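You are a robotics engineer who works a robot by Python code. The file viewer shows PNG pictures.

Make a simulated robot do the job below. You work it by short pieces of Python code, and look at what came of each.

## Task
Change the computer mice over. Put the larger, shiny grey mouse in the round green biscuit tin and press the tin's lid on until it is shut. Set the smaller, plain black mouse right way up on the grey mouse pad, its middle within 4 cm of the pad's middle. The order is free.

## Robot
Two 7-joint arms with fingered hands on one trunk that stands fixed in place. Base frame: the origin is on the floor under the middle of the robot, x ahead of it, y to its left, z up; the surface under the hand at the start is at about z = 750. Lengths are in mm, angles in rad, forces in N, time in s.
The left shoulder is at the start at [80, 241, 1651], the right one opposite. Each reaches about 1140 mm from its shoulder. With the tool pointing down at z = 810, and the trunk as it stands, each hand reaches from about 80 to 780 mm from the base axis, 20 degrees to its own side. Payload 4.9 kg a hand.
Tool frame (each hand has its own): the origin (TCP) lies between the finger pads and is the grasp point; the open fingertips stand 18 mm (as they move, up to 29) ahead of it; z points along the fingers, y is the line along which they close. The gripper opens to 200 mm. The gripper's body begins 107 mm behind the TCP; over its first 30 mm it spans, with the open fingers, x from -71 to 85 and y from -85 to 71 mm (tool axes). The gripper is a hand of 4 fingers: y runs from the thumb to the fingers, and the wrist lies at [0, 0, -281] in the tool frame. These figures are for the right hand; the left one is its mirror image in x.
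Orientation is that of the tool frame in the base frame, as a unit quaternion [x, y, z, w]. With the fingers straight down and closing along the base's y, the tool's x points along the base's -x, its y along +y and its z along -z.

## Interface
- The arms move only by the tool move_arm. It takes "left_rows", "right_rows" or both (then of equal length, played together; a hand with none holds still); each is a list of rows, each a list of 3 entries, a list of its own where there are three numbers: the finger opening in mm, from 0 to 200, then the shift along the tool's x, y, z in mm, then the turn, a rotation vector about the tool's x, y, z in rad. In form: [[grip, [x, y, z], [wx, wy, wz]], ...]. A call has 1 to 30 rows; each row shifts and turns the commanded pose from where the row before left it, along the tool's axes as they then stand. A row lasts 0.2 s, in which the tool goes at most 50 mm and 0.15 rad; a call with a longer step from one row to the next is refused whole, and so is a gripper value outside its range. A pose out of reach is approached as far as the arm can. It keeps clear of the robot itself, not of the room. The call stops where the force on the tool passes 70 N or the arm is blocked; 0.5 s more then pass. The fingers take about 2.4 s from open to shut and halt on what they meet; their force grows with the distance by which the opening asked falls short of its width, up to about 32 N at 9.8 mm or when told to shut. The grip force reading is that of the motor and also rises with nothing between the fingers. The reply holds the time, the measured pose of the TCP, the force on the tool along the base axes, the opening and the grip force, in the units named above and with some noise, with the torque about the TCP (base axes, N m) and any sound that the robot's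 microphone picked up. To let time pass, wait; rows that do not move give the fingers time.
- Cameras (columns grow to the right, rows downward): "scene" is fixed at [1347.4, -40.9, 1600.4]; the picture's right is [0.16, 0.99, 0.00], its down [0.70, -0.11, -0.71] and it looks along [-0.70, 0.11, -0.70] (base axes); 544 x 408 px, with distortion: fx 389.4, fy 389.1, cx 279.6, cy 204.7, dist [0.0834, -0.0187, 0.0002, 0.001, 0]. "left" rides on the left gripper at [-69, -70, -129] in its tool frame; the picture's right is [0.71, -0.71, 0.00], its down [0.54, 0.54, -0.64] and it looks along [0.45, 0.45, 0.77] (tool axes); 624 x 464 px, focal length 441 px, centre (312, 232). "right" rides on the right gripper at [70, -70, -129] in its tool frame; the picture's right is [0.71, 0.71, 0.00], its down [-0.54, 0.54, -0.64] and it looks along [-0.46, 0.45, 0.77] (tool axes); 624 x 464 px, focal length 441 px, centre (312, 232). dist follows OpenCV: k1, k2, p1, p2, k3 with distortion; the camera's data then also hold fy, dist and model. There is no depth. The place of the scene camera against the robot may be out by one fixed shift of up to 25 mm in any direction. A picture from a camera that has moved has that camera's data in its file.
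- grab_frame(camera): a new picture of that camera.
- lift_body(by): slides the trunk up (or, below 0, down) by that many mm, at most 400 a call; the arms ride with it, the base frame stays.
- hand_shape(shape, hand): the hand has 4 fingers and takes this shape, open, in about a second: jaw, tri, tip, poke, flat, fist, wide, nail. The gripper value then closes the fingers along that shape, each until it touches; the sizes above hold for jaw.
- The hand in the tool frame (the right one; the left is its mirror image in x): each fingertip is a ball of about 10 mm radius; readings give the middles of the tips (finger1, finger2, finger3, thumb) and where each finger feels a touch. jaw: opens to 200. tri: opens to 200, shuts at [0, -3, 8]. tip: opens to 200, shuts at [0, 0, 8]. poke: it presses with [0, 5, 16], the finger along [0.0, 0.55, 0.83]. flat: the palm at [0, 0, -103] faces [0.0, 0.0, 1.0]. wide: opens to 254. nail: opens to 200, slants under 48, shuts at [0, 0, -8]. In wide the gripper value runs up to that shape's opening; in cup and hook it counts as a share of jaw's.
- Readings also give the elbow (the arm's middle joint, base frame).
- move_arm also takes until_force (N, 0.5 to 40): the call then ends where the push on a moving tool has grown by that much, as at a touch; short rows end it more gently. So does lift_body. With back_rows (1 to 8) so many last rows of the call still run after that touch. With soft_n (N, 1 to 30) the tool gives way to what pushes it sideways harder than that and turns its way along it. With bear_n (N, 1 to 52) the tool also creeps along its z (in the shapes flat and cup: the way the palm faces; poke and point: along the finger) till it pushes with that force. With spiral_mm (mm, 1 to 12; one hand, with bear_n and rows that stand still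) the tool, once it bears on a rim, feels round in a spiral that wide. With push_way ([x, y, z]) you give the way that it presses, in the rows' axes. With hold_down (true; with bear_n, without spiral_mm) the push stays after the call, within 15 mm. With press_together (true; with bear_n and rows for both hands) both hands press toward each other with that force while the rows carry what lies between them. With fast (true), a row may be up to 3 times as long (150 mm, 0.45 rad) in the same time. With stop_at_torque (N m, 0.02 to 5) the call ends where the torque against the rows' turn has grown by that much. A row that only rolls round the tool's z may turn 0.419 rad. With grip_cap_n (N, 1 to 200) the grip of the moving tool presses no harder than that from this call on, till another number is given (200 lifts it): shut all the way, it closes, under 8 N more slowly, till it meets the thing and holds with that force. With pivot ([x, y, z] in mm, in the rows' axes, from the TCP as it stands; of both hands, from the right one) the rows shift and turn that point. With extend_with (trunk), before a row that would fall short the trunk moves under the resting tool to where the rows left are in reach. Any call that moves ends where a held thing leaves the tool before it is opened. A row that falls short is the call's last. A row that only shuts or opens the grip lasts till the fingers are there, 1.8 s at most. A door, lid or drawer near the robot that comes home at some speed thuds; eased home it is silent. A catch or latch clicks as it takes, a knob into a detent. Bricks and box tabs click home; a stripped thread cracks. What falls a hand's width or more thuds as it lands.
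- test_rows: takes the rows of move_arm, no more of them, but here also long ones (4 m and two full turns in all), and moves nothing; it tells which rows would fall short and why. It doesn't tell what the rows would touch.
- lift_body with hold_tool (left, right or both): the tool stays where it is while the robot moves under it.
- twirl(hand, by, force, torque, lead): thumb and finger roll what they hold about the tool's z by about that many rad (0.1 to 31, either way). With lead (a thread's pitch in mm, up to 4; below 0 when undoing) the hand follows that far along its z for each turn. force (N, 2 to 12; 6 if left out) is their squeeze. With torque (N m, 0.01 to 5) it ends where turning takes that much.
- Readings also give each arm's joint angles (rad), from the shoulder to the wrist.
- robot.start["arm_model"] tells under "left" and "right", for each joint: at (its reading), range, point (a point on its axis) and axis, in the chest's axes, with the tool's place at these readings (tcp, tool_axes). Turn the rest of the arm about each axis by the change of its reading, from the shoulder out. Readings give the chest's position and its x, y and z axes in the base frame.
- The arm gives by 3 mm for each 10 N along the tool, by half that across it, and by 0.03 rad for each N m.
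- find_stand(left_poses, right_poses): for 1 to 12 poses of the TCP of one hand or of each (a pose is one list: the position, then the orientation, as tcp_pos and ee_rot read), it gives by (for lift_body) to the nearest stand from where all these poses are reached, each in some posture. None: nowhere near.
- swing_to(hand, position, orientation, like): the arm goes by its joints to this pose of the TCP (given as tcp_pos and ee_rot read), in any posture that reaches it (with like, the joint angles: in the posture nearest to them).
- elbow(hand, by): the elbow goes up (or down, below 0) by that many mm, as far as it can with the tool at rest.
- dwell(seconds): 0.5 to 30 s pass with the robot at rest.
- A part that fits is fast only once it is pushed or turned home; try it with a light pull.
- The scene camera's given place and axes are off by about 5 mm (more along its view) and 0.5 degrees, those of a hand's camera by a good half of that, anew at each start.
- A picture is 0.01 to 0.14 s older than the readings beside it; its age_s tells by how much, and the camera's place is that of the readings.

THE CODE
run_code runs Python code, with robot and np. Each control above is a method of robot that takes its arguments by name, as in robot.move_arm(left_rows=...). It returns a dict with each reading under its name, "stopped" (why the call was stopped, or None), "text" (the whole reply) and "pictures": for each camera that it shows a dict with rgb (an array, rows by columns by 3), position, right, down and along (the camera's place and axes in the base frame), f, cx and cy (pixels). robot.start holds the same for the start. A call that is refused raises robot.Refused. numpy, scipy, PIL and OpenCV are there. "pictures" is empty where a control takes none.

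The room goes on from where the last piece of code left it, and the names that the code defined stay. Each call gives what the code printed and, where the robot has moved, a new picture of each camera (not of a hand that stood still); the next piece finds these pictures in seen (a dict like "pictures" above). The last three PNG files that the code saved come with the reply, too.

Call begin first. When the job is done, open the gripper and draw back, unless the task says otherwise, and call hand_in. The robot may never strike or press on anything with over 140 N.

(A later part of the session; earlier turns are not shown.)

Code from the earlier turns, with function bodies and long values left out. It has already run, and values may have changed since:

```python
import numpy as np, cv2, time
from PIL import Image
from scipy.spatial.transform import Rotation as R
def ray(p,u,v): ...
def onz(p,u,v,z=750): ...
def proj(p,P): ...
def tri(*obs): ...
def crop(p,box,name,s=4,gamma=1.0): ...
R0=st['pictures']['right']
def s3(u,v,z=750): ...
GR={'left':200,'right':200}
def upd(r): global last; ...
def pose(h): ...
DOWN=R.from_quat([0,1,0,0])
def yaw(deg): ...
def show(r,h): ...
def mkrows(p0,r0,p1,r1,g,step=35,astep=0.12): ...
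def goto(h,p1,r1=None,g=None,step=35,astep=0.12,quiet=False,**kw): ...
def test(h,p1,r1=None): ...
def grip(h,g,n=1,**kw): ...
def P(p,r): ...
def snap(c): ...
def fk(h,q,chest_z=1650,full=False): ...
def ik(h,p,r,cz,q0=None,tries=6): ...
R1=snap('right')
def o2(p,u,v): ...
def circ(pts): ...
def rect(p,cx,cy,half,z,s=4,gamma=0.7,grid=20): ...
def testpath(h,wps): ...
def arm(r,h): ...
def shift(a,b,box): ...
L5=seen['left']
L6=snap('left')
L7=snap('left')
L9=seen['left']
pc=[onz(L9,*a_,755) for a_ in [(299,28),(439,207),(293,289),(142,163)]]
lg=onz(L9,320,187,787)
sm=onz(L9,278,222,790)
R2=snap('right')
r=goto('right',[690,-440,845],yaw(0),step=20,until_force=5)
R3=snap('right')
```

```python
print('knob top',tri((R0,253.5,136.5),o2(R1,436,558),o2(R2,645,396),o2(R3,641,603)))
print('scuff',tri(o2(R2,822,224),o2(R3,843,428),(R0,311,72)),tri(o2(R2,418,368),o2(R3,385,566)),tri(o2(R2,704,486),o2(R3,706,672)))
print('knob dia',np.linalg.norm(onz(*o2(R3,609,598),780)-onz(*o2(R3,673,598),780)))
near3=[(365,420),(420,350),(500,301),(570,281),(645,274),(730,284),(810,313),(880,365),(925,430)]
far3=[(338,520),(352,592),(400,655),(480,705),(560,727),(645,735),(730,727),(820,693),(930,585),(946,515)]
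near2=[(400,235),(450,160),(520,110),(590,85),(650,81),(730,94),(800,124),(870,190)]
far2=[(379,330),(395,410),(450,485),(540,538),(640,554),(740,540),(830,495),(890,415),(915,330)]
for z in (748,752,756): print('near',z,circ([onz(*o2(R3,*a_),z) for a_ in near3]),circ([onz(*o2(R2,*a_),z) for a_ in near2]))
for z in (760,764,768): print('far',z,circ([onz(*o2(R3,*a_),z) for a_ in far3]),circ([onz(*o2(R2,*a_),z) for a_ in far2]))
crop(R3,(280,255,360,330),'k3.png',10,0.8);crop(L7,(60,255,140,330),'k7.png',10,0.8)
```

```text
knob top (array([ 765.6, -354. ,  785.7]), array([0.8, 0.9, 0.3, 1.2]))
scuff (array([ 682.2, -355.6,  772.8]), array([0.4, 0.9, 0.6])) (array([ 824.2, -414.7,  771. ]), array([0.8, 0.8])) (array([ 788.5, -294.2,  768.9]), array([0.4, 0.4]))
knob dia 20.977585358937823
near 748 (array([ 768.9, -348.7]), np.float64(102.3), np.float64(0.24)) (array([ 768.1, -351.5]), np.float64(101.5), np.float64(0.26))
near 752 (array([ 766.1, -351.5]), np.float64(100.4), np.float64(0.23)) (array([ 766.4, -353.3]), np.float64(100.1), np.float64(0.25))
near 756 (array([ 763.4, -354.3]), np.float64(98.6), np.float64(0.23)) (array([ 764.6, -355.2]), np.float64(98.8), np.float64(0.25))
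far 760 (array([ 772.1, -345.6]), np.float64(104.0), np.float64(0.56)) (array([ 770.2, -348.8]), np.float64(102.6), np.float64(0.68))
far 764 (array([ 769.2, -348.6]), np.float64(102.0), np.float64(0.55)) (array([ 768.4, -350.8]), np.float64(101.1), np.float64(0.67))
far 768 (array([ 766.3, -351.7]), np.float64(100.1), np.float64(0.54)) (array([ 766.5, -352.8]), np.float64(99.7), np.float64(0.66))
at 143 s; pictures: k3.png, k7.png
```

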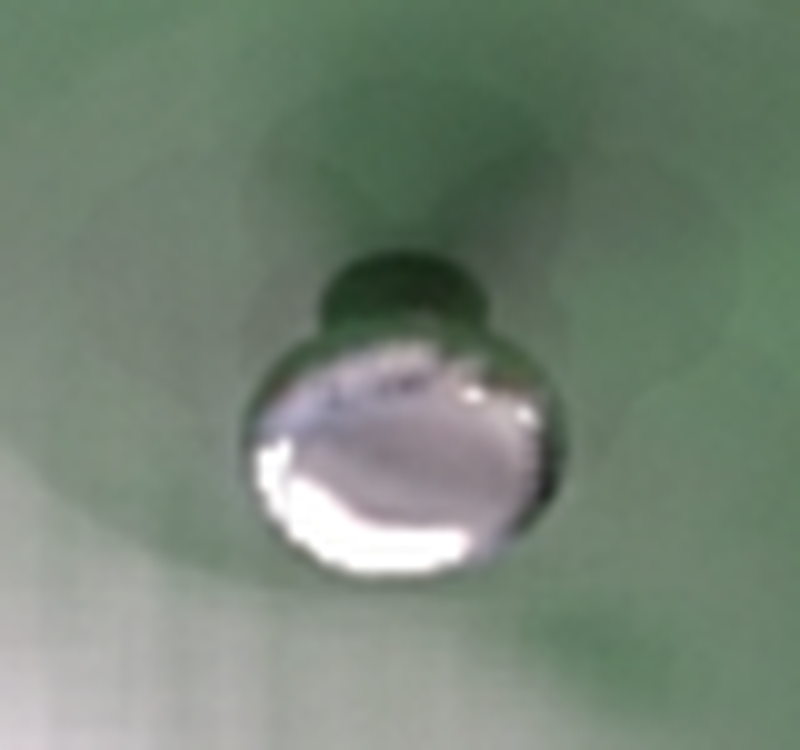

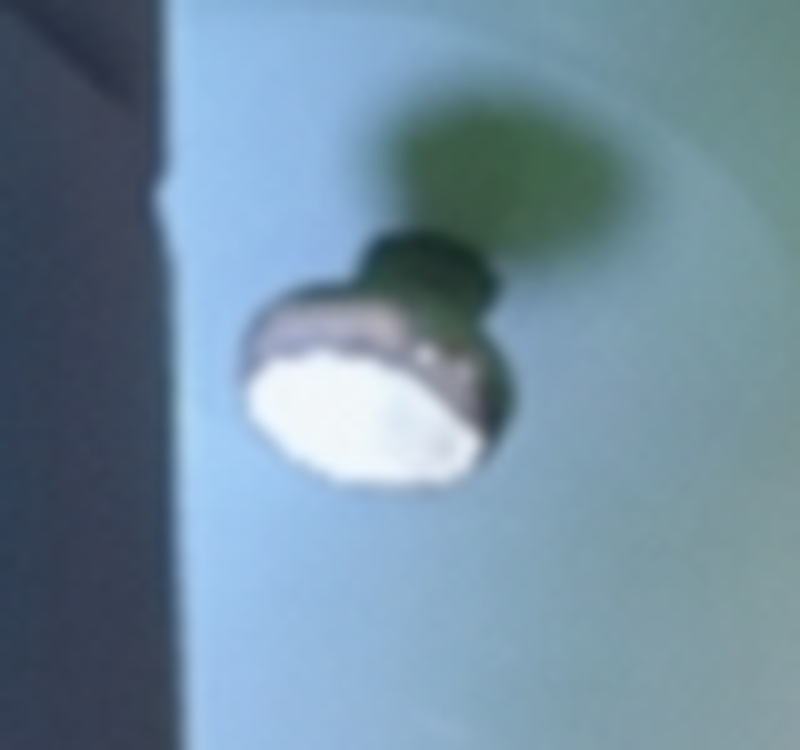

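```python
r=goto('right',[700,-440,880],yaw(0),step=20)
r=grip('right',45,n=2)
r=goto('right',[766.3,-353,820],yaw(0),step=15);arm(r,'right')
R4=snap('right');crop(R4,(0,0,624,464),'R4.png',2,0.8)
print(proj(R4,[766.3,-353,785])*2)
```

```text
t 144.0 stop None pos [700.3, -438.4, 878.5] q [0.0, 1.0, -0.001, 0.0] F [-0.7, -0.2, 0.1] T [0.03, 0.0, -0.01] open 179.8 ff 0.0
t 146.8 stop None pos [698.5, -439.0, 880.4] q [0.0, 1.0, 0.0, 0.0] F [-0.1, 0.3, 0.7] T [0.01, 0.0, -0.02] open 44.0 ff 0.0
t 149.2 stop None pos [768.1, -352.0, 820.4] q [0.0, 1.0, 0.0, 0.0] F [-0.2, -0.8, -0.4] T [0.01, 0.03, -0.01] open 44.1 ff 0.0
  q [0.609, 0.724, -0.963, 1.0, 0.574, -1.478, -1.414] elbow [355.3, -394.3, 1176.1] chest [8.1, -1.3, 1495.0] []
[[623.3 308.4]]
at 149 s; pictures: scene, right, R4.png
```

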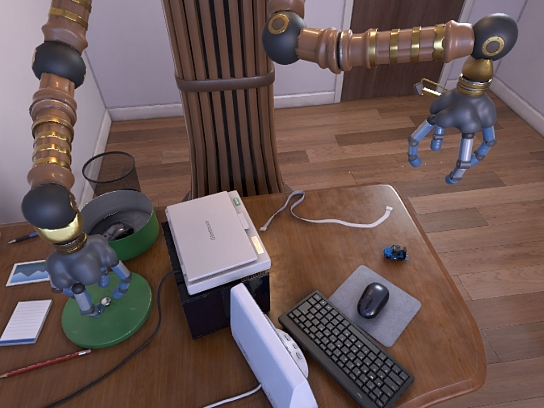

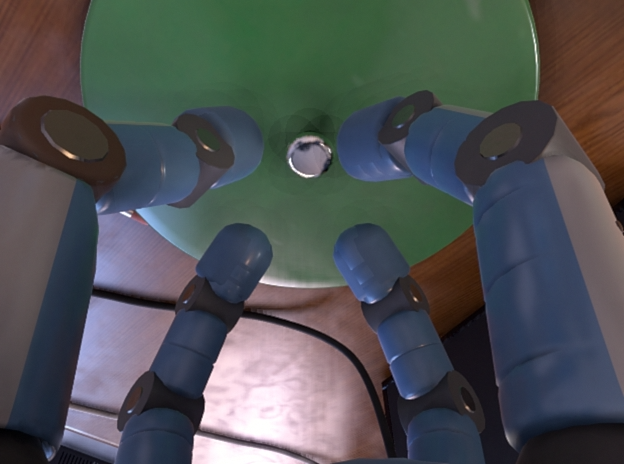

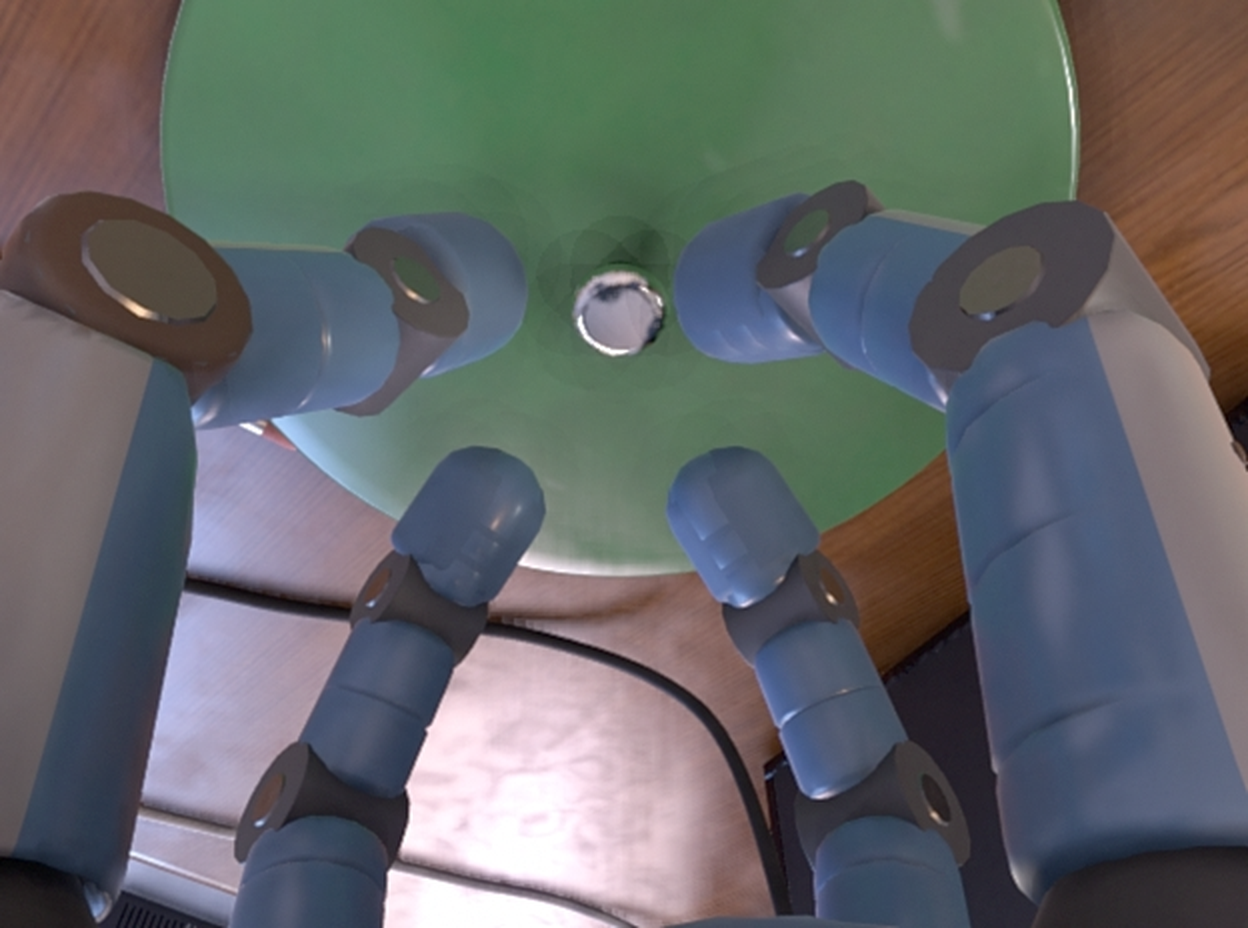

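```python
r=goto('right',[766.3,-351,798],yaw(0),step=5,until_force=3)
r=goto('right',[766.3,-351,782],yaw(0),step=1.5,until_force=2.5)
r=upd(robot.dwell(seconds=0.5));show(r,'right');print(r.get('right_mean force'),r['right_fingertips'],r.get('right_touch'))
```

```text
t 150.5 stop None pos [767.4, -351.0, 798.6] q [0.0, 1.0, 0.0, 0.0] F [-0.4, 0.3, 0.1] T [-0.02, -0.01, 0.01] open 44.1 ff 0.0
t 152.8 stop stopped in row 9 (right hand): the force on the tool changed by as much as was asked; the commanded pose now lies on the row's line, as far along as the tool got pos [766.0, -350.6, 787.7] q [0.0, 1.0, -0.001, 0.0] F [1.4, 0.3, 1.0] T [-0.03, 0.04, -0.02] open 43.9 ff 0.1
t 153.3 stop None pos [765.8, -350.5, 787.6] q [0.0, 1.0, 0.0, 0.0] F [1.2, -0.3, 0.9] T [-0.02, -0.02, -0.01] open 46.2 ff 0.0
[0.23, -0.16, 0.44] [[32.1, -0.4, 8.2], [0.2, 31.7, 8.8], [-32.0, 0.9, 8.1], [0.4, -31.5, 6.5]] [None, [1.8, 30.5, 19.3], [-29.8, 0.7, 20.4], None]
at 153 s; pictures: scene, right
```

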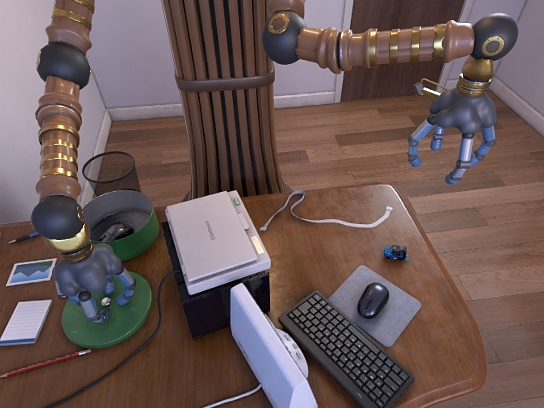

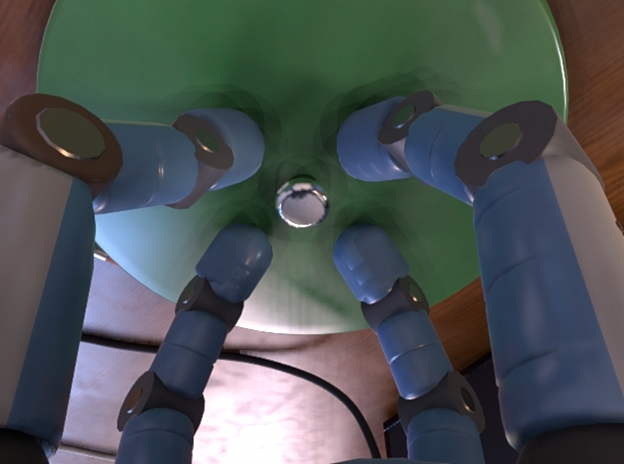

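```python
GR['right']=45
r=upd(robot.move_arm(right_rows=[[45,[0,0,-1.0],[0,0,0]]]));show(r,'right')
r=grip('right',0,n=5,grip_cap_n=18);print(r.get('right_mean force'),r['right_fingertips'],r.get('right_touch'))
R5=snap('right')
```

```text
t 153.9 stop None pos [766.4, -352.1, 789.0] q [0.0, 1.0, 0.0, 0.0] F [0.8, 0.6, 0.0] T [-0.02, 0.04, 0.02] open 44.0 ff 0.0
t 155.9 stop None pos [766.5, -352.2, 789.0] q [0.0, 1.0, 0.0, 0.0] F [-0.1, -0.5, -0.5] T [-0.02, 0.02, 0.03] open 15.0 ff 13.1
[-0.19, -0.27, 0.22] [[18.5, 0.4, 7.7], [-0.3, 17.9, 8.3], [-16.3, 0.2, 8.5], [0.3, -15.7, 7.4]] [[12.5, 1.0, 9.1], [0.4, 12.1, 8.7], [-8.6, 1.2, 9.5], [1.0, -9.7, 9.2]]
at 156 s; pictures: scene, right
```

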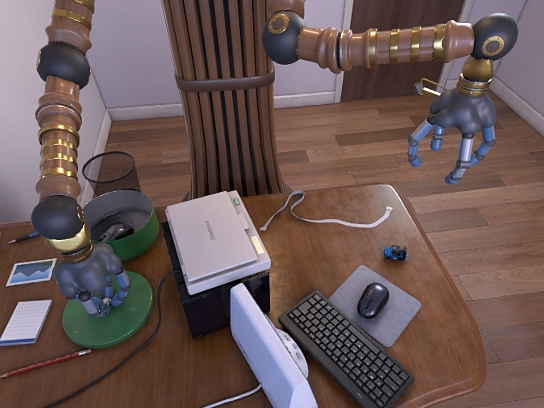

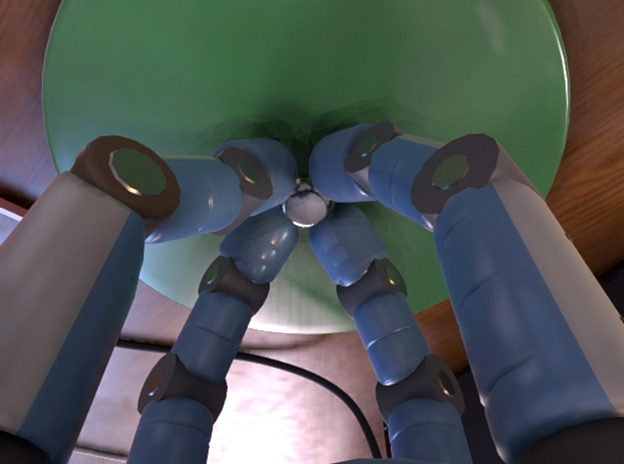

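```python
r=grip('right',0,n=2)
R5=snap('right')
r=goto('right',[765,-351,815],yaw(0),step=4)
r=upd(robot.dwell(seconds=0.6));show(r,'right');print(r.get('right_mean force'),r['right_fingertips'],r.get('right_touch'))
R6=snap('right')
Image.fromarray(np.hstack([R5['rgb'],R6['rgb']])).save('cmp.png')
```

```text
t 156.4 stop None pos [766.5, -352.2, 789.0] q [0.0, 1.0, 0.0, 0.0] F [-0.3, -0.5, -0.7] T [0.02, 0.02, 0.07] open 15.1 ff 12.8
t 158.3 stop None pos [764.4, -349.4, 813.3] q [0.0, 1.0, 0.0, 0.0] F [-0.3, 0.1, -1.7] T [0.0, 0.01, -0.02] open 14.1 ff 18.1
t 158.9 stop None pos [764.5, -349.6, 813.7] q [0.0, 1.0, 0.0, 0.0] F [0.1, -0.4, -1.5] T [-0.01, 0.02, -0.01] open 14.1 ff 17.8
[-0.29, -0.19, -1.04] [[18.5, 0.4, 7.7], [-0.2, 17.7, 8.8], [-16.3, 0.2, 8.5], [0.3, -15.7, 7.4]] [[11.8, 0.9, 9.0], [1.4, 12.4, 9.5], [-9.4, 0.5, 8.0], [1.3, -8.3, 8.9]]
at 159 s; pictures: scene, right, cmp.png
```

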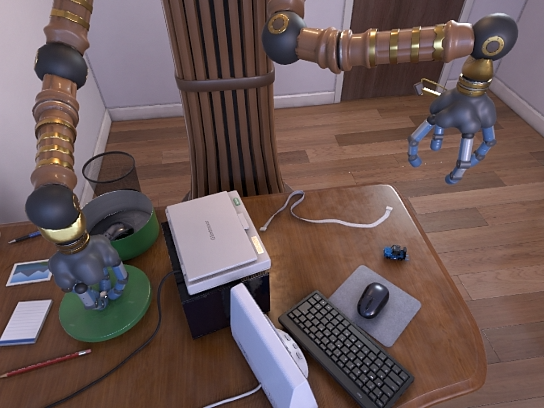

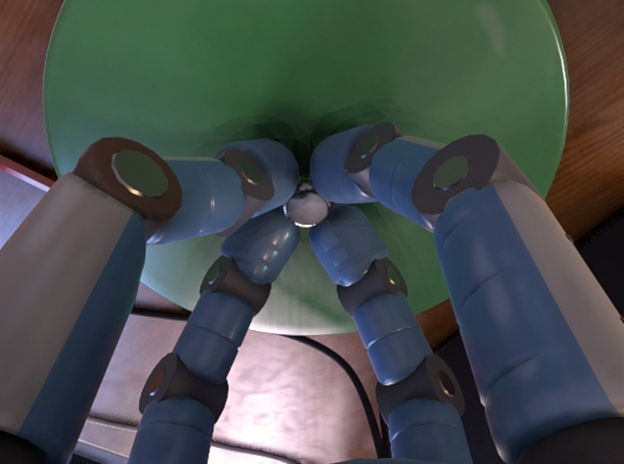

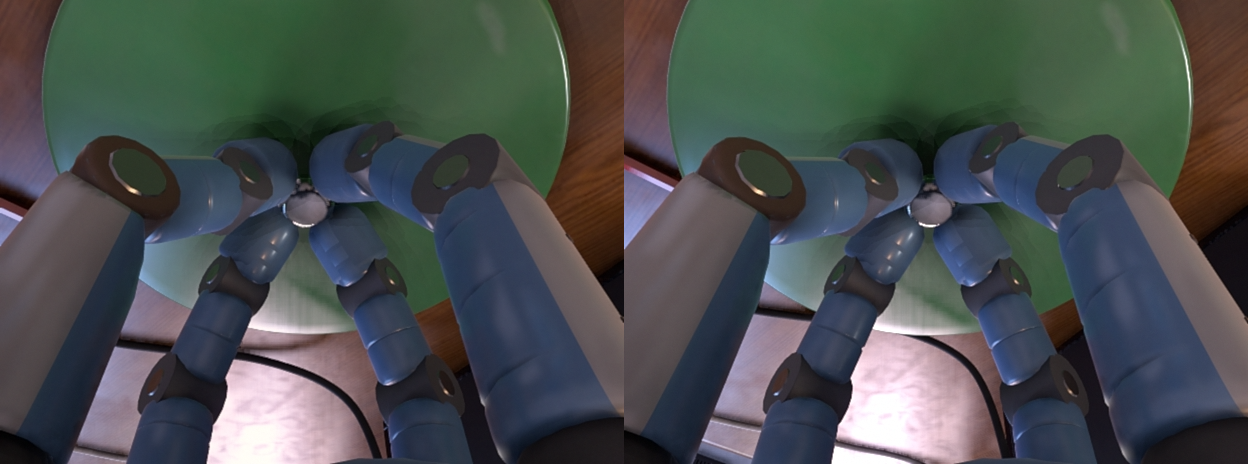

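```python
def edgefit(p,c,rad,z,angs,w=5,mode='ridge'):
    g=cv2.cvtColor(p['rgb'],cv2.COLOR_RGB2GRAY).astype(np.float32);pts=[]
    for a_ in angs:
        d=np.array([np.cos(np.radians(a_)),np.sin(np.radians(a_))]);rs=np.arange(rad-w,rad+w,0.1)
        W=np.c_[c[0]+rs*d[0],c[1]+rs*d[1],np.full(len(rs),z)];uv=proj(p,W).astype(np.float32)
        if uv.min()<2 or uv[:,0].max()>621 or uv[:,1].max()>461: continue
        v=cv2.remap(g,uv[None,:,0].copy(),uv[None,:,1].copy(),cv2.INTER_CUBIC)[0]
        i=v.argmax()
        if v[i]-max(v[0],v[-1])>15: pts.append(W[i])
    pts=np.array(pts)
    for _ in range(4):
        c_,r_,s_=circ(pts);e=np.abs(np.linalg.norm(pts[:,:2]-c_,axis=1)-r_);pts=pts[e<max(0.6,1.5*s_)]
    return circ(pts),len(pts)
for nm,p in (('L5',L5),('L7',L7),('R1',R1),('R0',R0),('L6',L6)): print(nm,edgefit(p,(527,-348),96.5,836,range(0,360,2)))
r=goto('right',[755,-362,860],yaw(0),step=10)
r=goto('right',[735,-365,915],yaw(0),step=15)
r=goto('right',[528,-349,915],yaw(0),step=15);arm(r,'right')
r=goto('right',[528,-349,890],yaw(0),step=8,until_force=3);arm(r,'right');print(r['right_fingertips'],r.get('right_touch'))
crop(snap('scene'),(40,130,200,290),'s.png',6)
```

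```text
L5 ((array([ 527.1, -347.6]), np.float64(96.4), np.float64(0.24)), 46)
L7 ((array([ 526.1, -347.4]), np.float64(96.4), np.float64(0.24)), 63)
R1 ((array([ 530.9, -348.6]), np.float64(97.5), np.float64(0.24)), 84)
R0 ((array([ 529.1, -350. ]), np.float64(98.2), np.float64(0.13)), 63)
L6 ((array([ 525.6, -347.4]), np.float64(97.6), np.float64(0.15)), 36)
t 160.2 stop None pos [754.5, -362.7, 861.1] q [0.0, 1.0, 0.0, 0.001] F [-0.2, -0.5, -1.3] T [-0.01, 0.0, -0.02] open 14.5 ff 17.7
t 161.5 stop None pos [735.7, -365.0, 916.7] q [0.0, 1.0, 0.001, -0.001] F [-0.1, -0.3, -1.0] T [0.01, 0.02, 0.03] open 14.6 ff 18.3
t 165.4 stop None pos [527.5, -350.0, 913.8] q [0.0, 1.0, 0.0, -0.002] F [-0.9, 1.0, -1.7] T [-0.04, -0.04, 0.02] open 14.0 ff 17.7
  q [1.382, 0.164, -1.25, 1.967, 0.173, -2.014, -1.632] elbow [135.7, -318.6, 1054.3] chest [5.8, 0.1, 1496.2] []
t 166.8 stop None pos [527.6, -349.6, 889.3] q [0.0, 1.0, 0.0, 0.002] F [-0.1, 0.1, -1.0] T [0.01, 0.02, -0.01] open 14.0 ff 18.1
  q [1.417, 0.119, -1.262, 1.93, 0.122, -1.957, -1.681] elbow [126.8, -299.9, 1054.1] chest [5.8, 0.2, 1496.2] []
[[17.8, 0.7, 7.7], [-0.4, 18.3, 7.6], [-16.0, 1.8, 8.0], [0.9, -14.8, 8.0]] [[11.8, 1.9, 10.0], [0.0, 11.8, 10.4], [-8.6, 0.6, 10.1], [0.9, -9.9, 9.6]]
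at 167 s; pictures: scene, right, s.png
```

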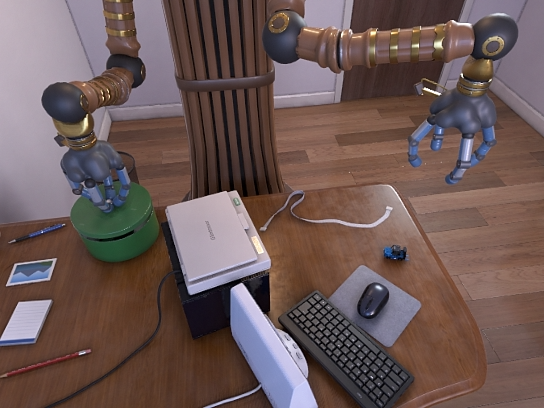

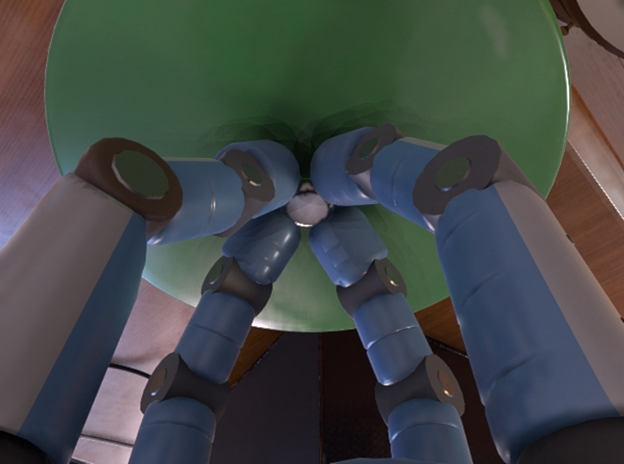

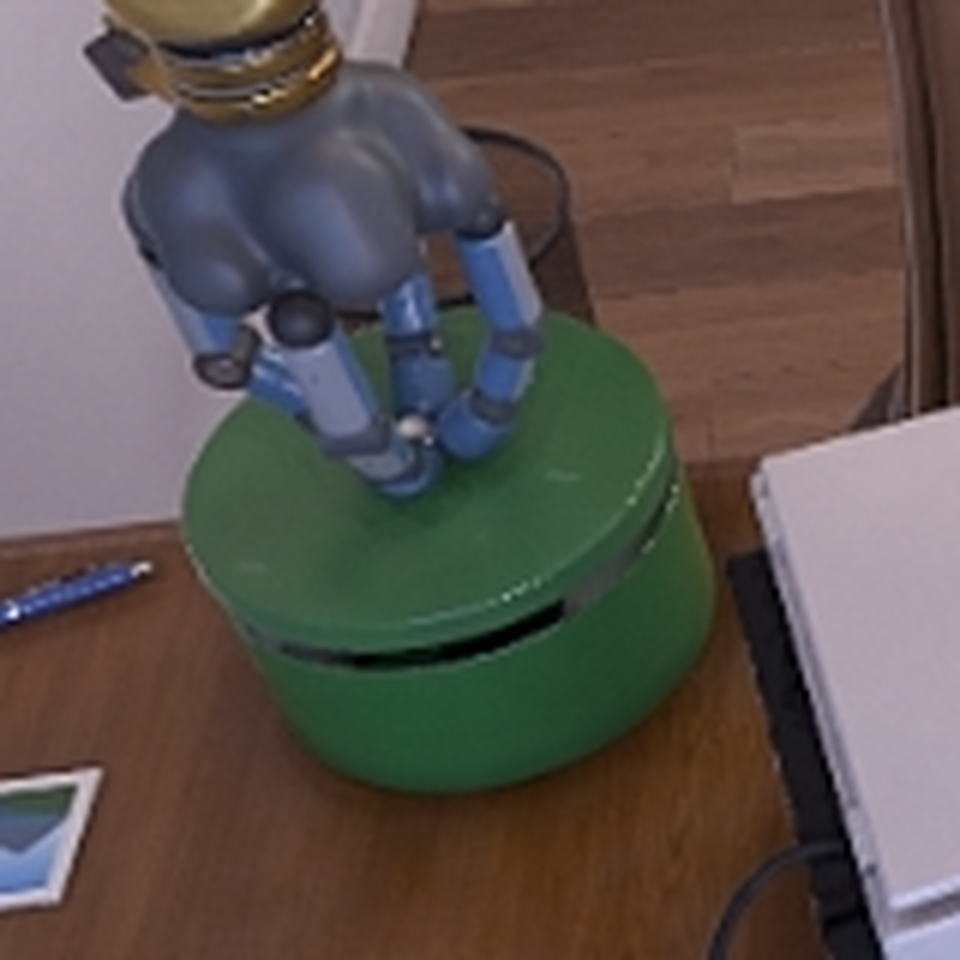

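```python
def down(h,mm,step,**kw):
    n=int(round(abs(mm)/step));r=upd(robot.move_arm(**{h+'_rows':[[GR[h],[0,0,float(np.sign(mm)*step)],[0,0,0]]]*n},**kw));show(r,h)
    print([l for l in r['text'].split('\n') if not l.startswith(('left_','right_','chest','trunk','t:'))]);return r
r=down('right',34,1.5,until_force=3)
r=upd(robot.dwell(seconds=0.6));show(r,'right');print(r.get('right_mean force'),r['right_fingertips'],r.get('right_touch'))
crop(snap('scene'),(40,130,200,290),'s.png',6)
```

```text
t 171.8 stop stopped in row 23 (right hand): the force on the tool changed by as much as was asked; the commanded pose now lies on the row's line, as far along as the tool got pos [529.6, -348.1, 860.1] q [0.0, 1.0, 0.0, 0.002] F [-0.1, -0.3, -0.4] T [-0.01, -0.04, 0.01] open 14.1 ff 18.1
["right joints allow a turn about the tool's z of: [4.712, -2.618]", "stopped in row 23 (right hand): the force on the tool changed by as much as was asked; the commanded pose now lies on the row's line, as far along as the tool got"]
t 172.4 stop None pos [529.6, -348.1, 860.1] q [0.0, 1.0, 0.0, 0.002] F [-0.2, 0.2, -1.3] T [-0.03, 0.03, 0.01] open 14.3 ff 18.0
[-0.12, 0.22, -0.81] [[17.8, 0.7, 7.7], [-0.6, 17.0, 7.5], [-16.0, 1.8, 8.0], [0.9, -14.8, 8.0]] [[12.1, 2.1, 10.6], [1.0, 11.2, 10.1], [-9.1, 0.4, 10.2], [0.6, -8.4, 9.9]]
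at 172 s; pictures: scene, right, s.png
```

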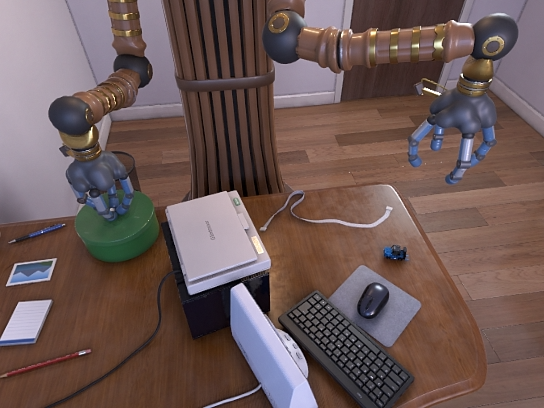

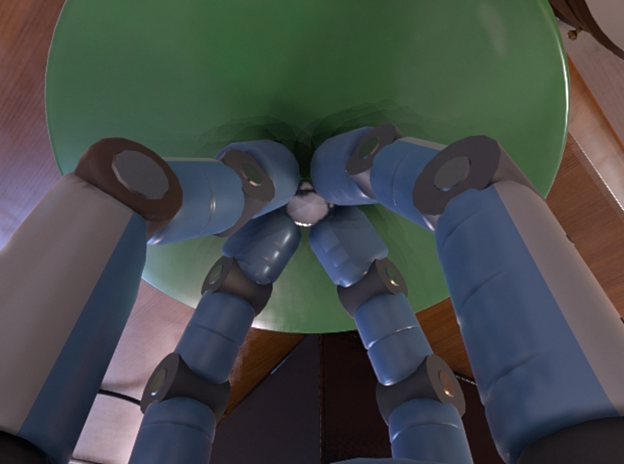

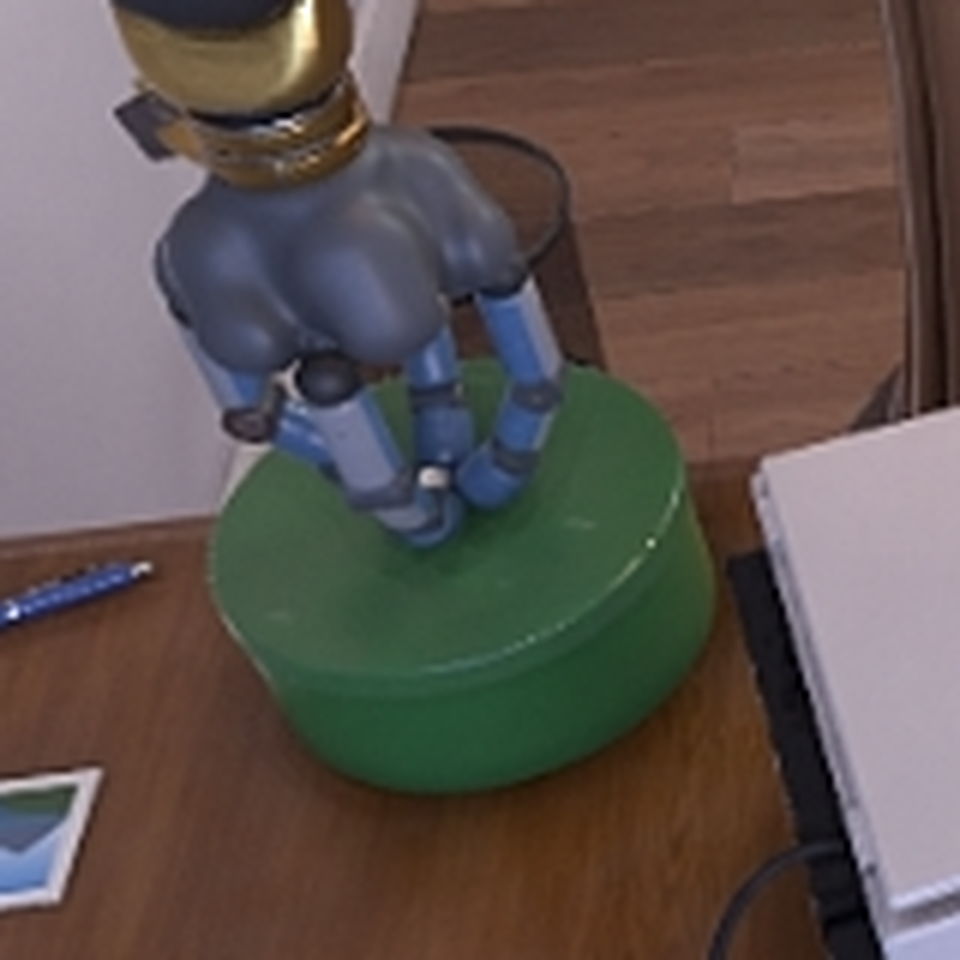

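```python
def extra(r): return [l for l in r['text'].split('\n') if not l.startswith(('left_','right_','chest','trunk','t:','right joints','left joints'))]
for F in (8,16,25,35):
    r=upd(robot.move_arm(right_rows=[[0,[0,0,0],[0,0,0]]]*8,bear_n=F));show(r,'right');print(r.get('right_mean force'),r['right_fingertips'],r.get('right_touch'),extra(r))
    if r['stopped']:break
crop(snap('scene'),(40,130,200,290),'s.png',6)
```

```text
t 174.6 stop None pos [529.6, -348.1, 859.7] q [0.0, 1.0, -0.001, 0.002] F [-0.8, 0.3, 6.2] T [0.0, 0.03, 0.04] open 14.4 ff 17.8
[-0.87, -0.17, 6.28] [[17.8, 0.7, 7.7], [-0.6, 17.0, 7.5], [-16.0, 1.8, 8.0], [0.9, -14.8, 8.0]] [[12.1, 2.1, 9.1], [1.2, 13.3, 9.8], [-8.9, 1.0, 8.5], [1.5, -9.5, 9.1]] ['heard: snap']
t 176.7 stop None pos [529.9, -348.7, 858.7] q [0.001, 1.0, -0.001, 0.004] F [1.0, -1.3, 14.2] T [0.01, 0.02, 0.0] open 14.5 ff 17.7
[-0.51, -0.49, 13.59] [[17.8, 0.7, 7.7], [-0.6, 17.0, 7.5], [-16.0, 1.8, 8.0], [0.9, -14.8, 8.0]] [[12.1, 2.8, 9.1], [1.3, 11.7, 8.8], [-8.6, 1.9, 8.9], [1.0, -9.5, 8.9]] []
t 178.4 stop None pos [529.6, -348.0, 856.5] q [0.0, 1.0, 0.0, 0.004] F [-1.5, 2.0, 23.6] T [0.08, 0.08, 0.06] open 16.5 ff 18.0
[0.27, 0.54, 21.66] [[18.7, 0.1, 7.1], [-1.4, 18.0, 8.5], [-15.4, -0.2, 8.0], [0.4, -15.8, 6.9]] [[11.5, 1.2, 8.0], [1.7, 11.8, 8.6], [-8.3, 1.0, 7.7], [1.0, -9.1, 7.2]] []
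t 180.2 stop None pos [529.5, -347.9, 856.2] q [0.0, 1.0, 0.0, 0.004] F [0.0, 0.3, 33.8] T [0.11, 0.11, 0.02] open 17.2 ff 18.0
[-0.03, 1.04, 32.18] [[18.7, 0.1, 7.1], [-1.1, 18.4, 7.5], [-15.4, -0.2, 8.0], [0.4, -15.8, 6.9]] [[11.6, 0.9, 8.2], [1.4, 13.3, 10.2], [-9.1, 0.7, 7.7], [1.2, -10.3, 8.2]] []
at 180 s; pictures: scene, s.png
```

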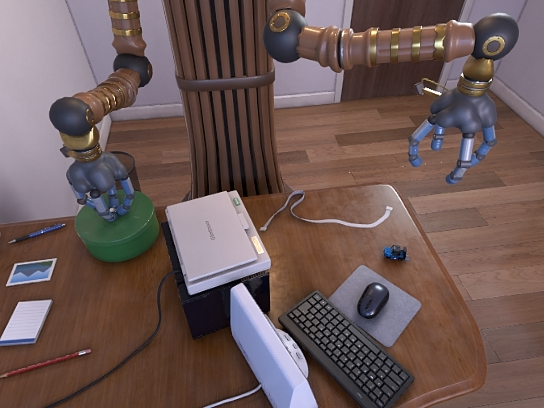

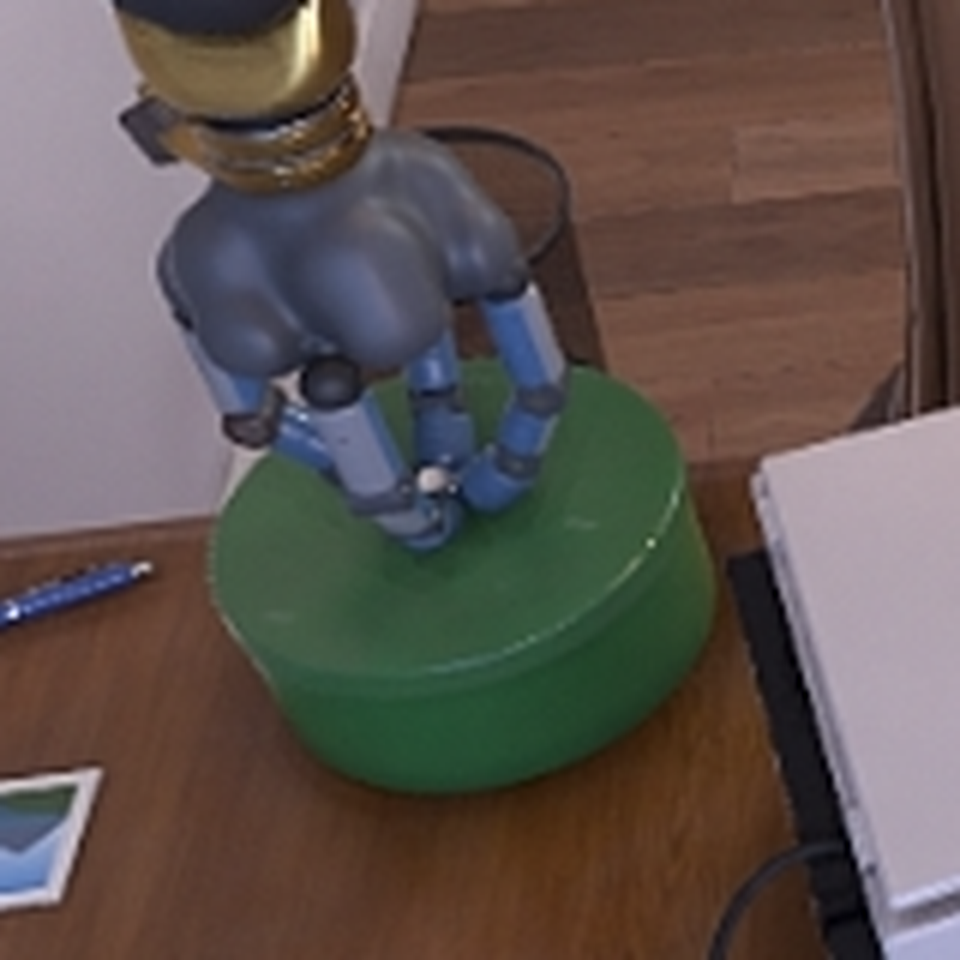

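```python
r=upd(robot.dwell(seconds=0.6));show(r,'right');print(r.get('right_mean force'))
for i in range(20):
    fz=r.get('right_mean force',r['right_contact_force'])[2]
    if fz<-2.2 or r['right_tcp_pos'][2]>862.5:break
    d=max(0.8,min(4,fz*0.25))
    r=upd(robot.move_arm(right_rows=[[0,[0,0,-d],[0,0,0]]]+[[0,[0,0,0],[0,0,0]]]*4));print(r['right_tcp_pos'],r.get('right_mean force'),extra(r))
r=upd(robot.dwell(seconds=1));show(r,'right');print(r.get('right_mean force'))
```

```text
t 180.8 stop None pos [529.5, -347.9, 856.2] q [0.0, 1.0, 0.0, 0.004] F [-1.1, 0.4, 31.8] T [0.12, 0.06, -0.01] open 17.2 ff 17.8
[-0.42, 0.98, 33.31]
[529.5, -348.0, 856.3] [1.44, 1.14, 22.74] []
[529.6, -348.1, 856.6] [-0.46, 1.12, 15.15] []
[529.6, -348.5, 857.6] [-0.42, -0.1, 6.59] []
[529.5, -348.5, 858.0] [0.25, 0.87, 2.72] []
[529.4, -348.8, 858.5] [0.21, 1.16, 2.13] []
[529.3, -348.9, 858.9] [-0.3, 0.94, 2.01] []
[528.8, -348.9, 859.9] [-1.37, 1.79, 0.21] []
[528.6, -348.8, 860.2] [0.23, 0.12, -0.64] []
[528.7, -349.2, 860.2] [-0.79, 1.52, -1.33] []
[529.1, -350.3, 861.8] [0.1, 0.25, -1.01] ['heard: pop']
[529.2, -349.1, 862.6] [0.42, -0.25, -1.21] []
t 194.1 stop None pos [529.2, -349.1, 862.6] q [0.0, 1.0, 0.0, 0.001] F [-0.8, -0.2, -1.5] T [0.02, 0.03, 0.02] open 14.4 ff 18.2
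[0.05, -0.27, -1.21]
at 194 s; pictures: scene, right
```

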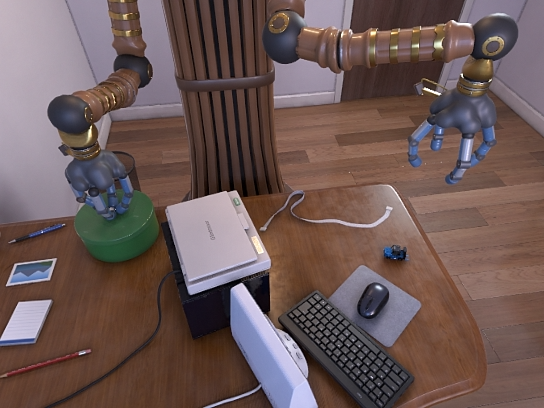

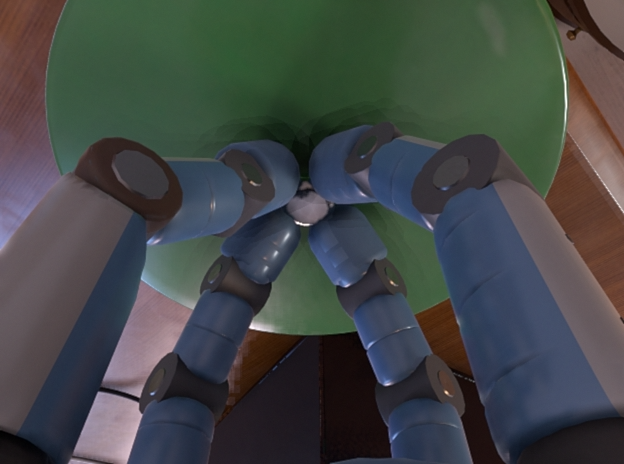

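```python
r=down('right',6,0.75,until_force=2.5)
for F in (10,25):
    r=upd(robot.move_arm(right_rows=[[0,[0,0,0],[0,0,0]]]*8,bear_n=F));show(r,'right');print(r.get('right_mean force'),extra(r))
for i in range(6):
    fz=r.get('right_mean force',r['right_contact_force'])[2]
    if fz<7:break
    d=min(3,(fz-4)*0.3)
    r=upd(robot.move_arm(right_rows=[[0,[0,0,-d],[0,0,0]]]+[[0,[0,0,0],[0,0,0]]]*4));print(r['right_tcp_pos'],r.get('right_mean force'),extra(r))
r=grip('right',45,n=3);print(r.get('right_mean force'),r['right_fingertips'],r.get('right_touch'),extra(r))
```

```text
t 195.8 stop stopped in row 6 (right hand): the force on the tool changed by as much as was asked; the commanded pose now lies on the row's line, as far along as the tool got pos [528.9, -349.2, 860.6] q [0.0, 1.0, -0.001, 0.001] F [0.8, 0.2, -0.2] T [0.01, 0.02, 0.0] open 14.4 ff 17.7
["right joints allow a turn about the tool's z of: [4.712, -2.618]", "stopped in row 6 (right hand): the force on the tool changed by as much as was asked; the commanded pose now lies on the row's line, as far along as the tool got"]
t 197.5 stop None pos [530.2, -349.5, 860.0] q [0.001, 1.0, -0.001, 0.003] F [0.7, -0.2, 8.3] T [0.02, 0.04, -0.02] open 14.5 ff 17.3
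[0.94, -0.24, 7.48] []
t 199.3 stop None pos [529.3, -349.4, 858.3] q [-0.001, 1.0, -0.002, 0.004] F [0.0, 0.0, 23.4] T [0.0, 0.01, 0.01] open 15.5 ff 18.3
[0.19, 0.07, 21.34] []
[529.3, -349.4, 858.7] [0.31, 0.46, 17.31] []
[529.7, -349.5, 860.1] [1.73, 0.95, 10.2] []
[529.7, -349.5, 860.3] [1.57, 0.88, 6.45] []
t 205.2 stop None pos [528.7, -350.1, 861.5] q [-0.001, 1.0, 0.0, 0.002] F [0.4, -1.1, -0.1] T [0.0, -0.02, 0.03] open 45.6 ff 0.0
[0.09, -0.1, -0.31] [[32.2, -0.8, 8.4], [0.2, 31.7, 8.3], [-31.9, 0.3, 8.7], [0.4, -32.1, 8.5]] None ['heard: snap']
at 205 s; pictures: scene, right
```

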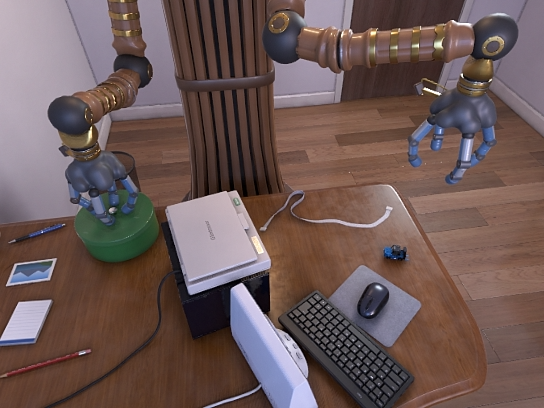

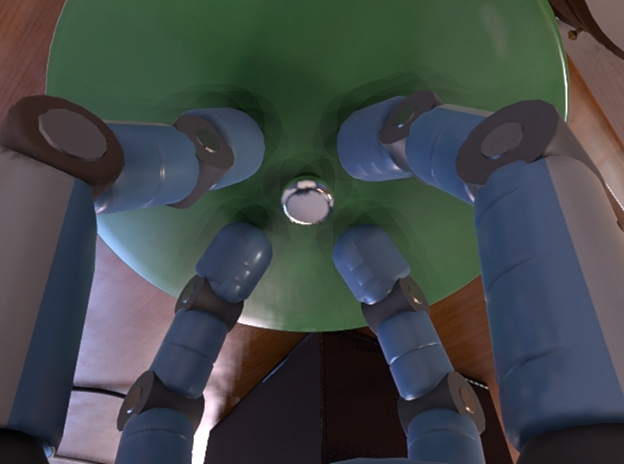

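```python
r=down('right',6,0.5,until_force=2.5)
r=upd(robot.dwell(seconds=0.5));show(r,'right');print(r.get('right_mean force'),r.get('right_touch'),extra(r))
for F in (12,25,35):
    r=upd(robot.move_arm(right_rows=[[45,[0,0,0],[0,0,0]]]*8,bear_n=F));show(r,'right');print(r.get('right_mean force'),r['right_fingertips'],r.get('right_touch'),extra(r))
r=down('right',-20,2)
```

```text
t 206.2 stop stopped in row 2 (right hand): the force on the tool changed by as much as was asked; the commanded pose now lies on the row's line, as far along as the tool got pos [529.9, -349.6, 858.9] q [-0.001, 1.0, 0.0, 0.002] F [-0.1, -0.2, -0.1] T [0.01, 0.02, 0.02] open 46.3 ff 0.0
["right joints allow a turn about the tool's z of: [4.712, -2.618]", "stopped in row 2 (right hand): the force on the tool changed by as much as was asked; the commanded pose now lies on the row's line, as far along as the tool got"]
t 206.8 stop None pos [530.1, -349.6, 858.7] q [-0.001, 1.0, 0.0, 0.002] F [-0.3, 0.6, -0.9] T [-0.01, 0.01, 0.02] open 46.3 ff 0.0
[-0.33, -0.32, 0.08] None []
t 208.6 stop None pos [530.1, -349.4, 858.9] q [0.0, 1.0, -0.002, 0.001] F [-0.9, -0.5, 9.4] T [-0.09, 0.12, 0.02] open 44.2 ff 0.0
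[-0.54, 0.0, 11.65] [[32.2, -0.8, 8.4], [0.2, 31.7, 8.3], [-31.9, 0.3, 8.7], [0.4, -32.1, 8.5]] [[29.7, 2.7, 18.6], None, [-30.7, 1.3, 19.5], [1.3, -33.9, 19.8]] []
t 210.7 stop None pos [529.5, -352.9, 853.9] q [0.002, 1.0, -0.011, 0.002] F [-1.1, -5.9, 20.3] T [-0.57, 0.04, 0.0] open 45.4 ff 5.2
[-0.98, -2.56, 20.56] [[20.0, 0.3, 2.4], [1.0, 24.0, 4.7], [-19.8, 0.3, 3.0], [-0.2, -27.4, 5.0]] [None, [1.5, 16.6, 7.9], None, [2.4, -27.6, 16.3]] []
t 212.7 stop None pos [529.4, -352.4, 854.2] q [0.001, 1.0, -0.013, 0.004] F [-0.6, -6.0, 35.1] T [-0.66, 0.02, -0.02] open 45.8 ff 2.1
[0.08, -6.48, 33.47] [[23.5, 0.0, 4.5], [1.0, 24.0, 4.7], [-25.2, 0.5, 5.9], [-0.2, -27.4, 5.0]] [[21.5, 5.8, 16.9], [2.5, 20.6, 12.6], [-21.5, 5.2, 16.2], [3.5, -29.4, 16.9]] []
t 215.1 stop stopped in row 10 (right hand): the held thing left the tool; the commanded pose is now the measured one pos [529.1, -346.4, 858.6] q [0.002, 1.0, 0.0, 0.001] F [-0.4, -0.1, 0.4] T [0.0, 0.0, 0.0] open 44.7 ff 0.0
["right joints allow a turn about the tool's z of: [4.712, -2.618]", 'stopped in row 10 (right hand): the held thing left the tool; the commanded pose is now the measured one']
at 215 s; pictures: scene
```

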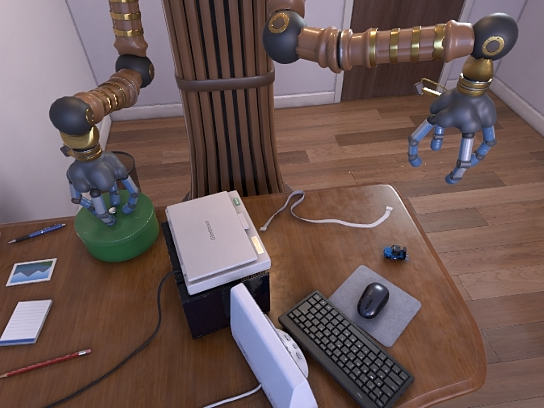

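```python
print(r['right_fingertips'],r.get('right_touch'))
r=down('right',-40,4)
r=goto('right',[528,-349,930],yaw(0),step=15);print(extra(r))
r=goto('right',[600,-500,930],yaw(0),g=45,step=20);print(extra(r))
testpath('right',[([600,-560,930],yaw(45))])
crop(snap('scene'),(40,130,200,290),'s.png',6)
```

```text
[[32.2, 0.0, 7.4], [0.4, 31.8, 8.2], [-30.8, -0.4, 8.1], [-0.3, -32.0, 8.0]] None
t 217.5 stop None pos [528.1, -348.2, 899.4] q [0.002, 1.0, 0.0, 0.002] F [-0.3, 0.0, 0.6] T [-0.02, -0.01, 0.0] open 44.8 ff 0.0
["right joints allow a turn about the tool's z of: [4.712, -2.618]"]
t 218.6 stop None pos [528.6, -348.5, 928.2] q [0.002, 1.0, -0.001, 0.001] F [-0.4, 0.1, -0.4] T [-0.01, 0.0, -0.03] open 44.8 ff 0.0
[]
t 220.8 stop None pos [600.4, -500.0, 930.8] q [-0.002, 1.0, 0.001, 0.0] F [-0.3, -0.3, 0.2] T [-0.02, -0.04, -0.02] open 44.8 ff 0.1
[]
6 every row is in reach
right fingertips at the last pose, as now bent (base frame): [[578.0, -582.0, 922.0], [578.0, -537.0, 922.0], [623.0, -537.0, 922.0], [623.0, -582.0, 922.0]]
at 221 s; pictures: scene, right, s.png
```

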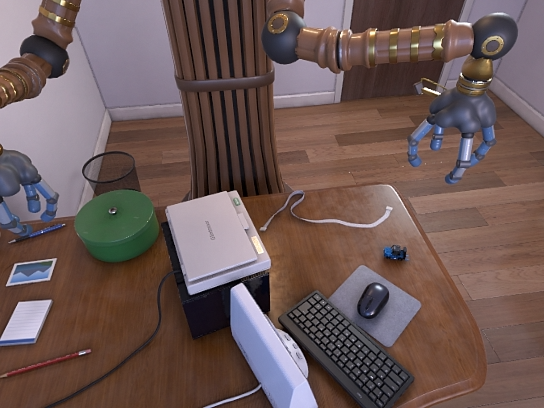

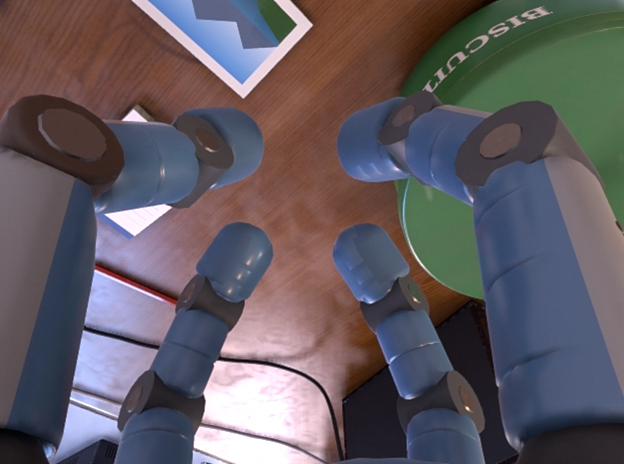

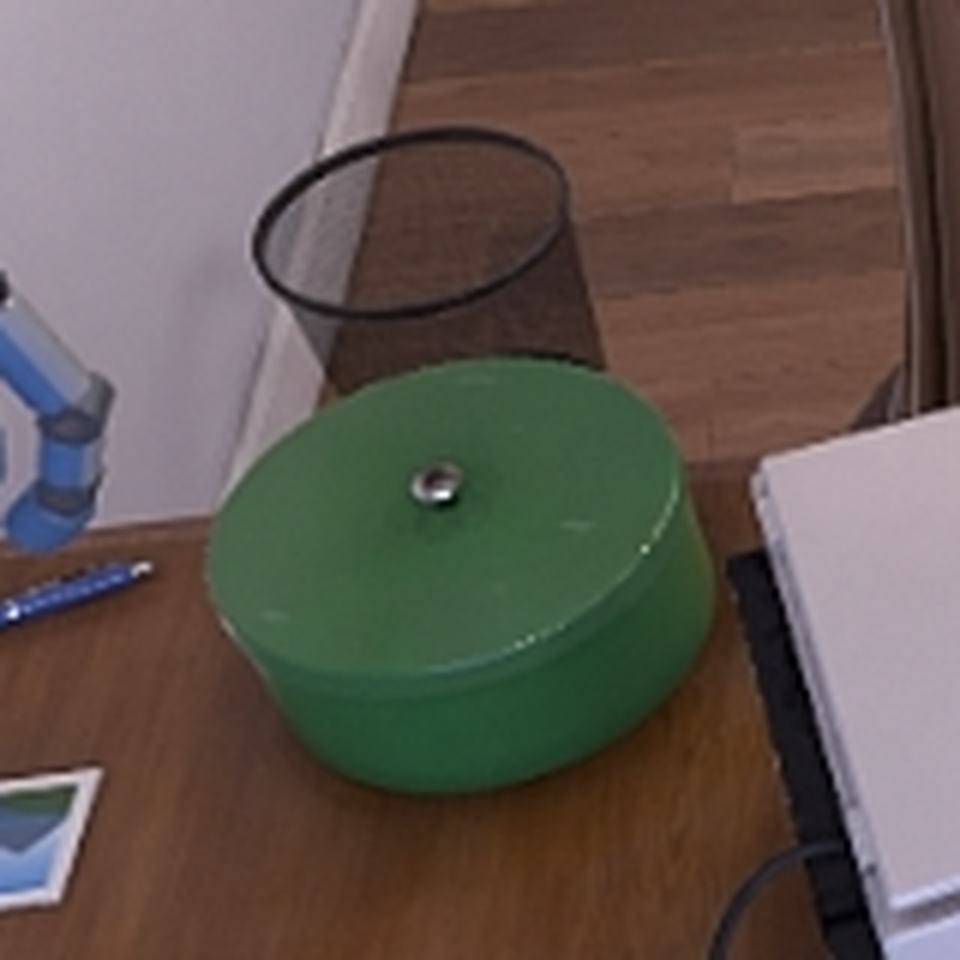

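```python
r=goto('right',[560,-580,930],yaw(45),g=170,step=25);print(extra(r))
r=goto('right',[540,-590,850],yaw(45),step=15,until_force=4);print(extra(r))
R7=snap('right')
im=cv2.resize(R7['rgb'],None,fx=2,fy=2,interpolation=cv2.INTER_CUBIC);im=np.ascontiguousarray((255*(im/255.)**0.75).astype(np.uint8))
Image.fromarray(im).save('R7.png')
```

```text
t 223.3 stop None pos [559.6, -579.1, 929.3] q [-0.384, 0.923, 0.0, -0.003] F [0.1, 0.4, -0.1] T [-0.04, 0.03, 0.02] open 169.7 ff 0.1
[]
t 227.0 stop None pos [541.6, -590.5, 850.6] q [-0.384, 0.923, -0.001, 0.001] F [0.3, 0.3, -0.3] T [0.04, 0.01, 0.03] open 169.7 ff 0.1
[]
at 227 s; pictures: scene, right, R7.png
```

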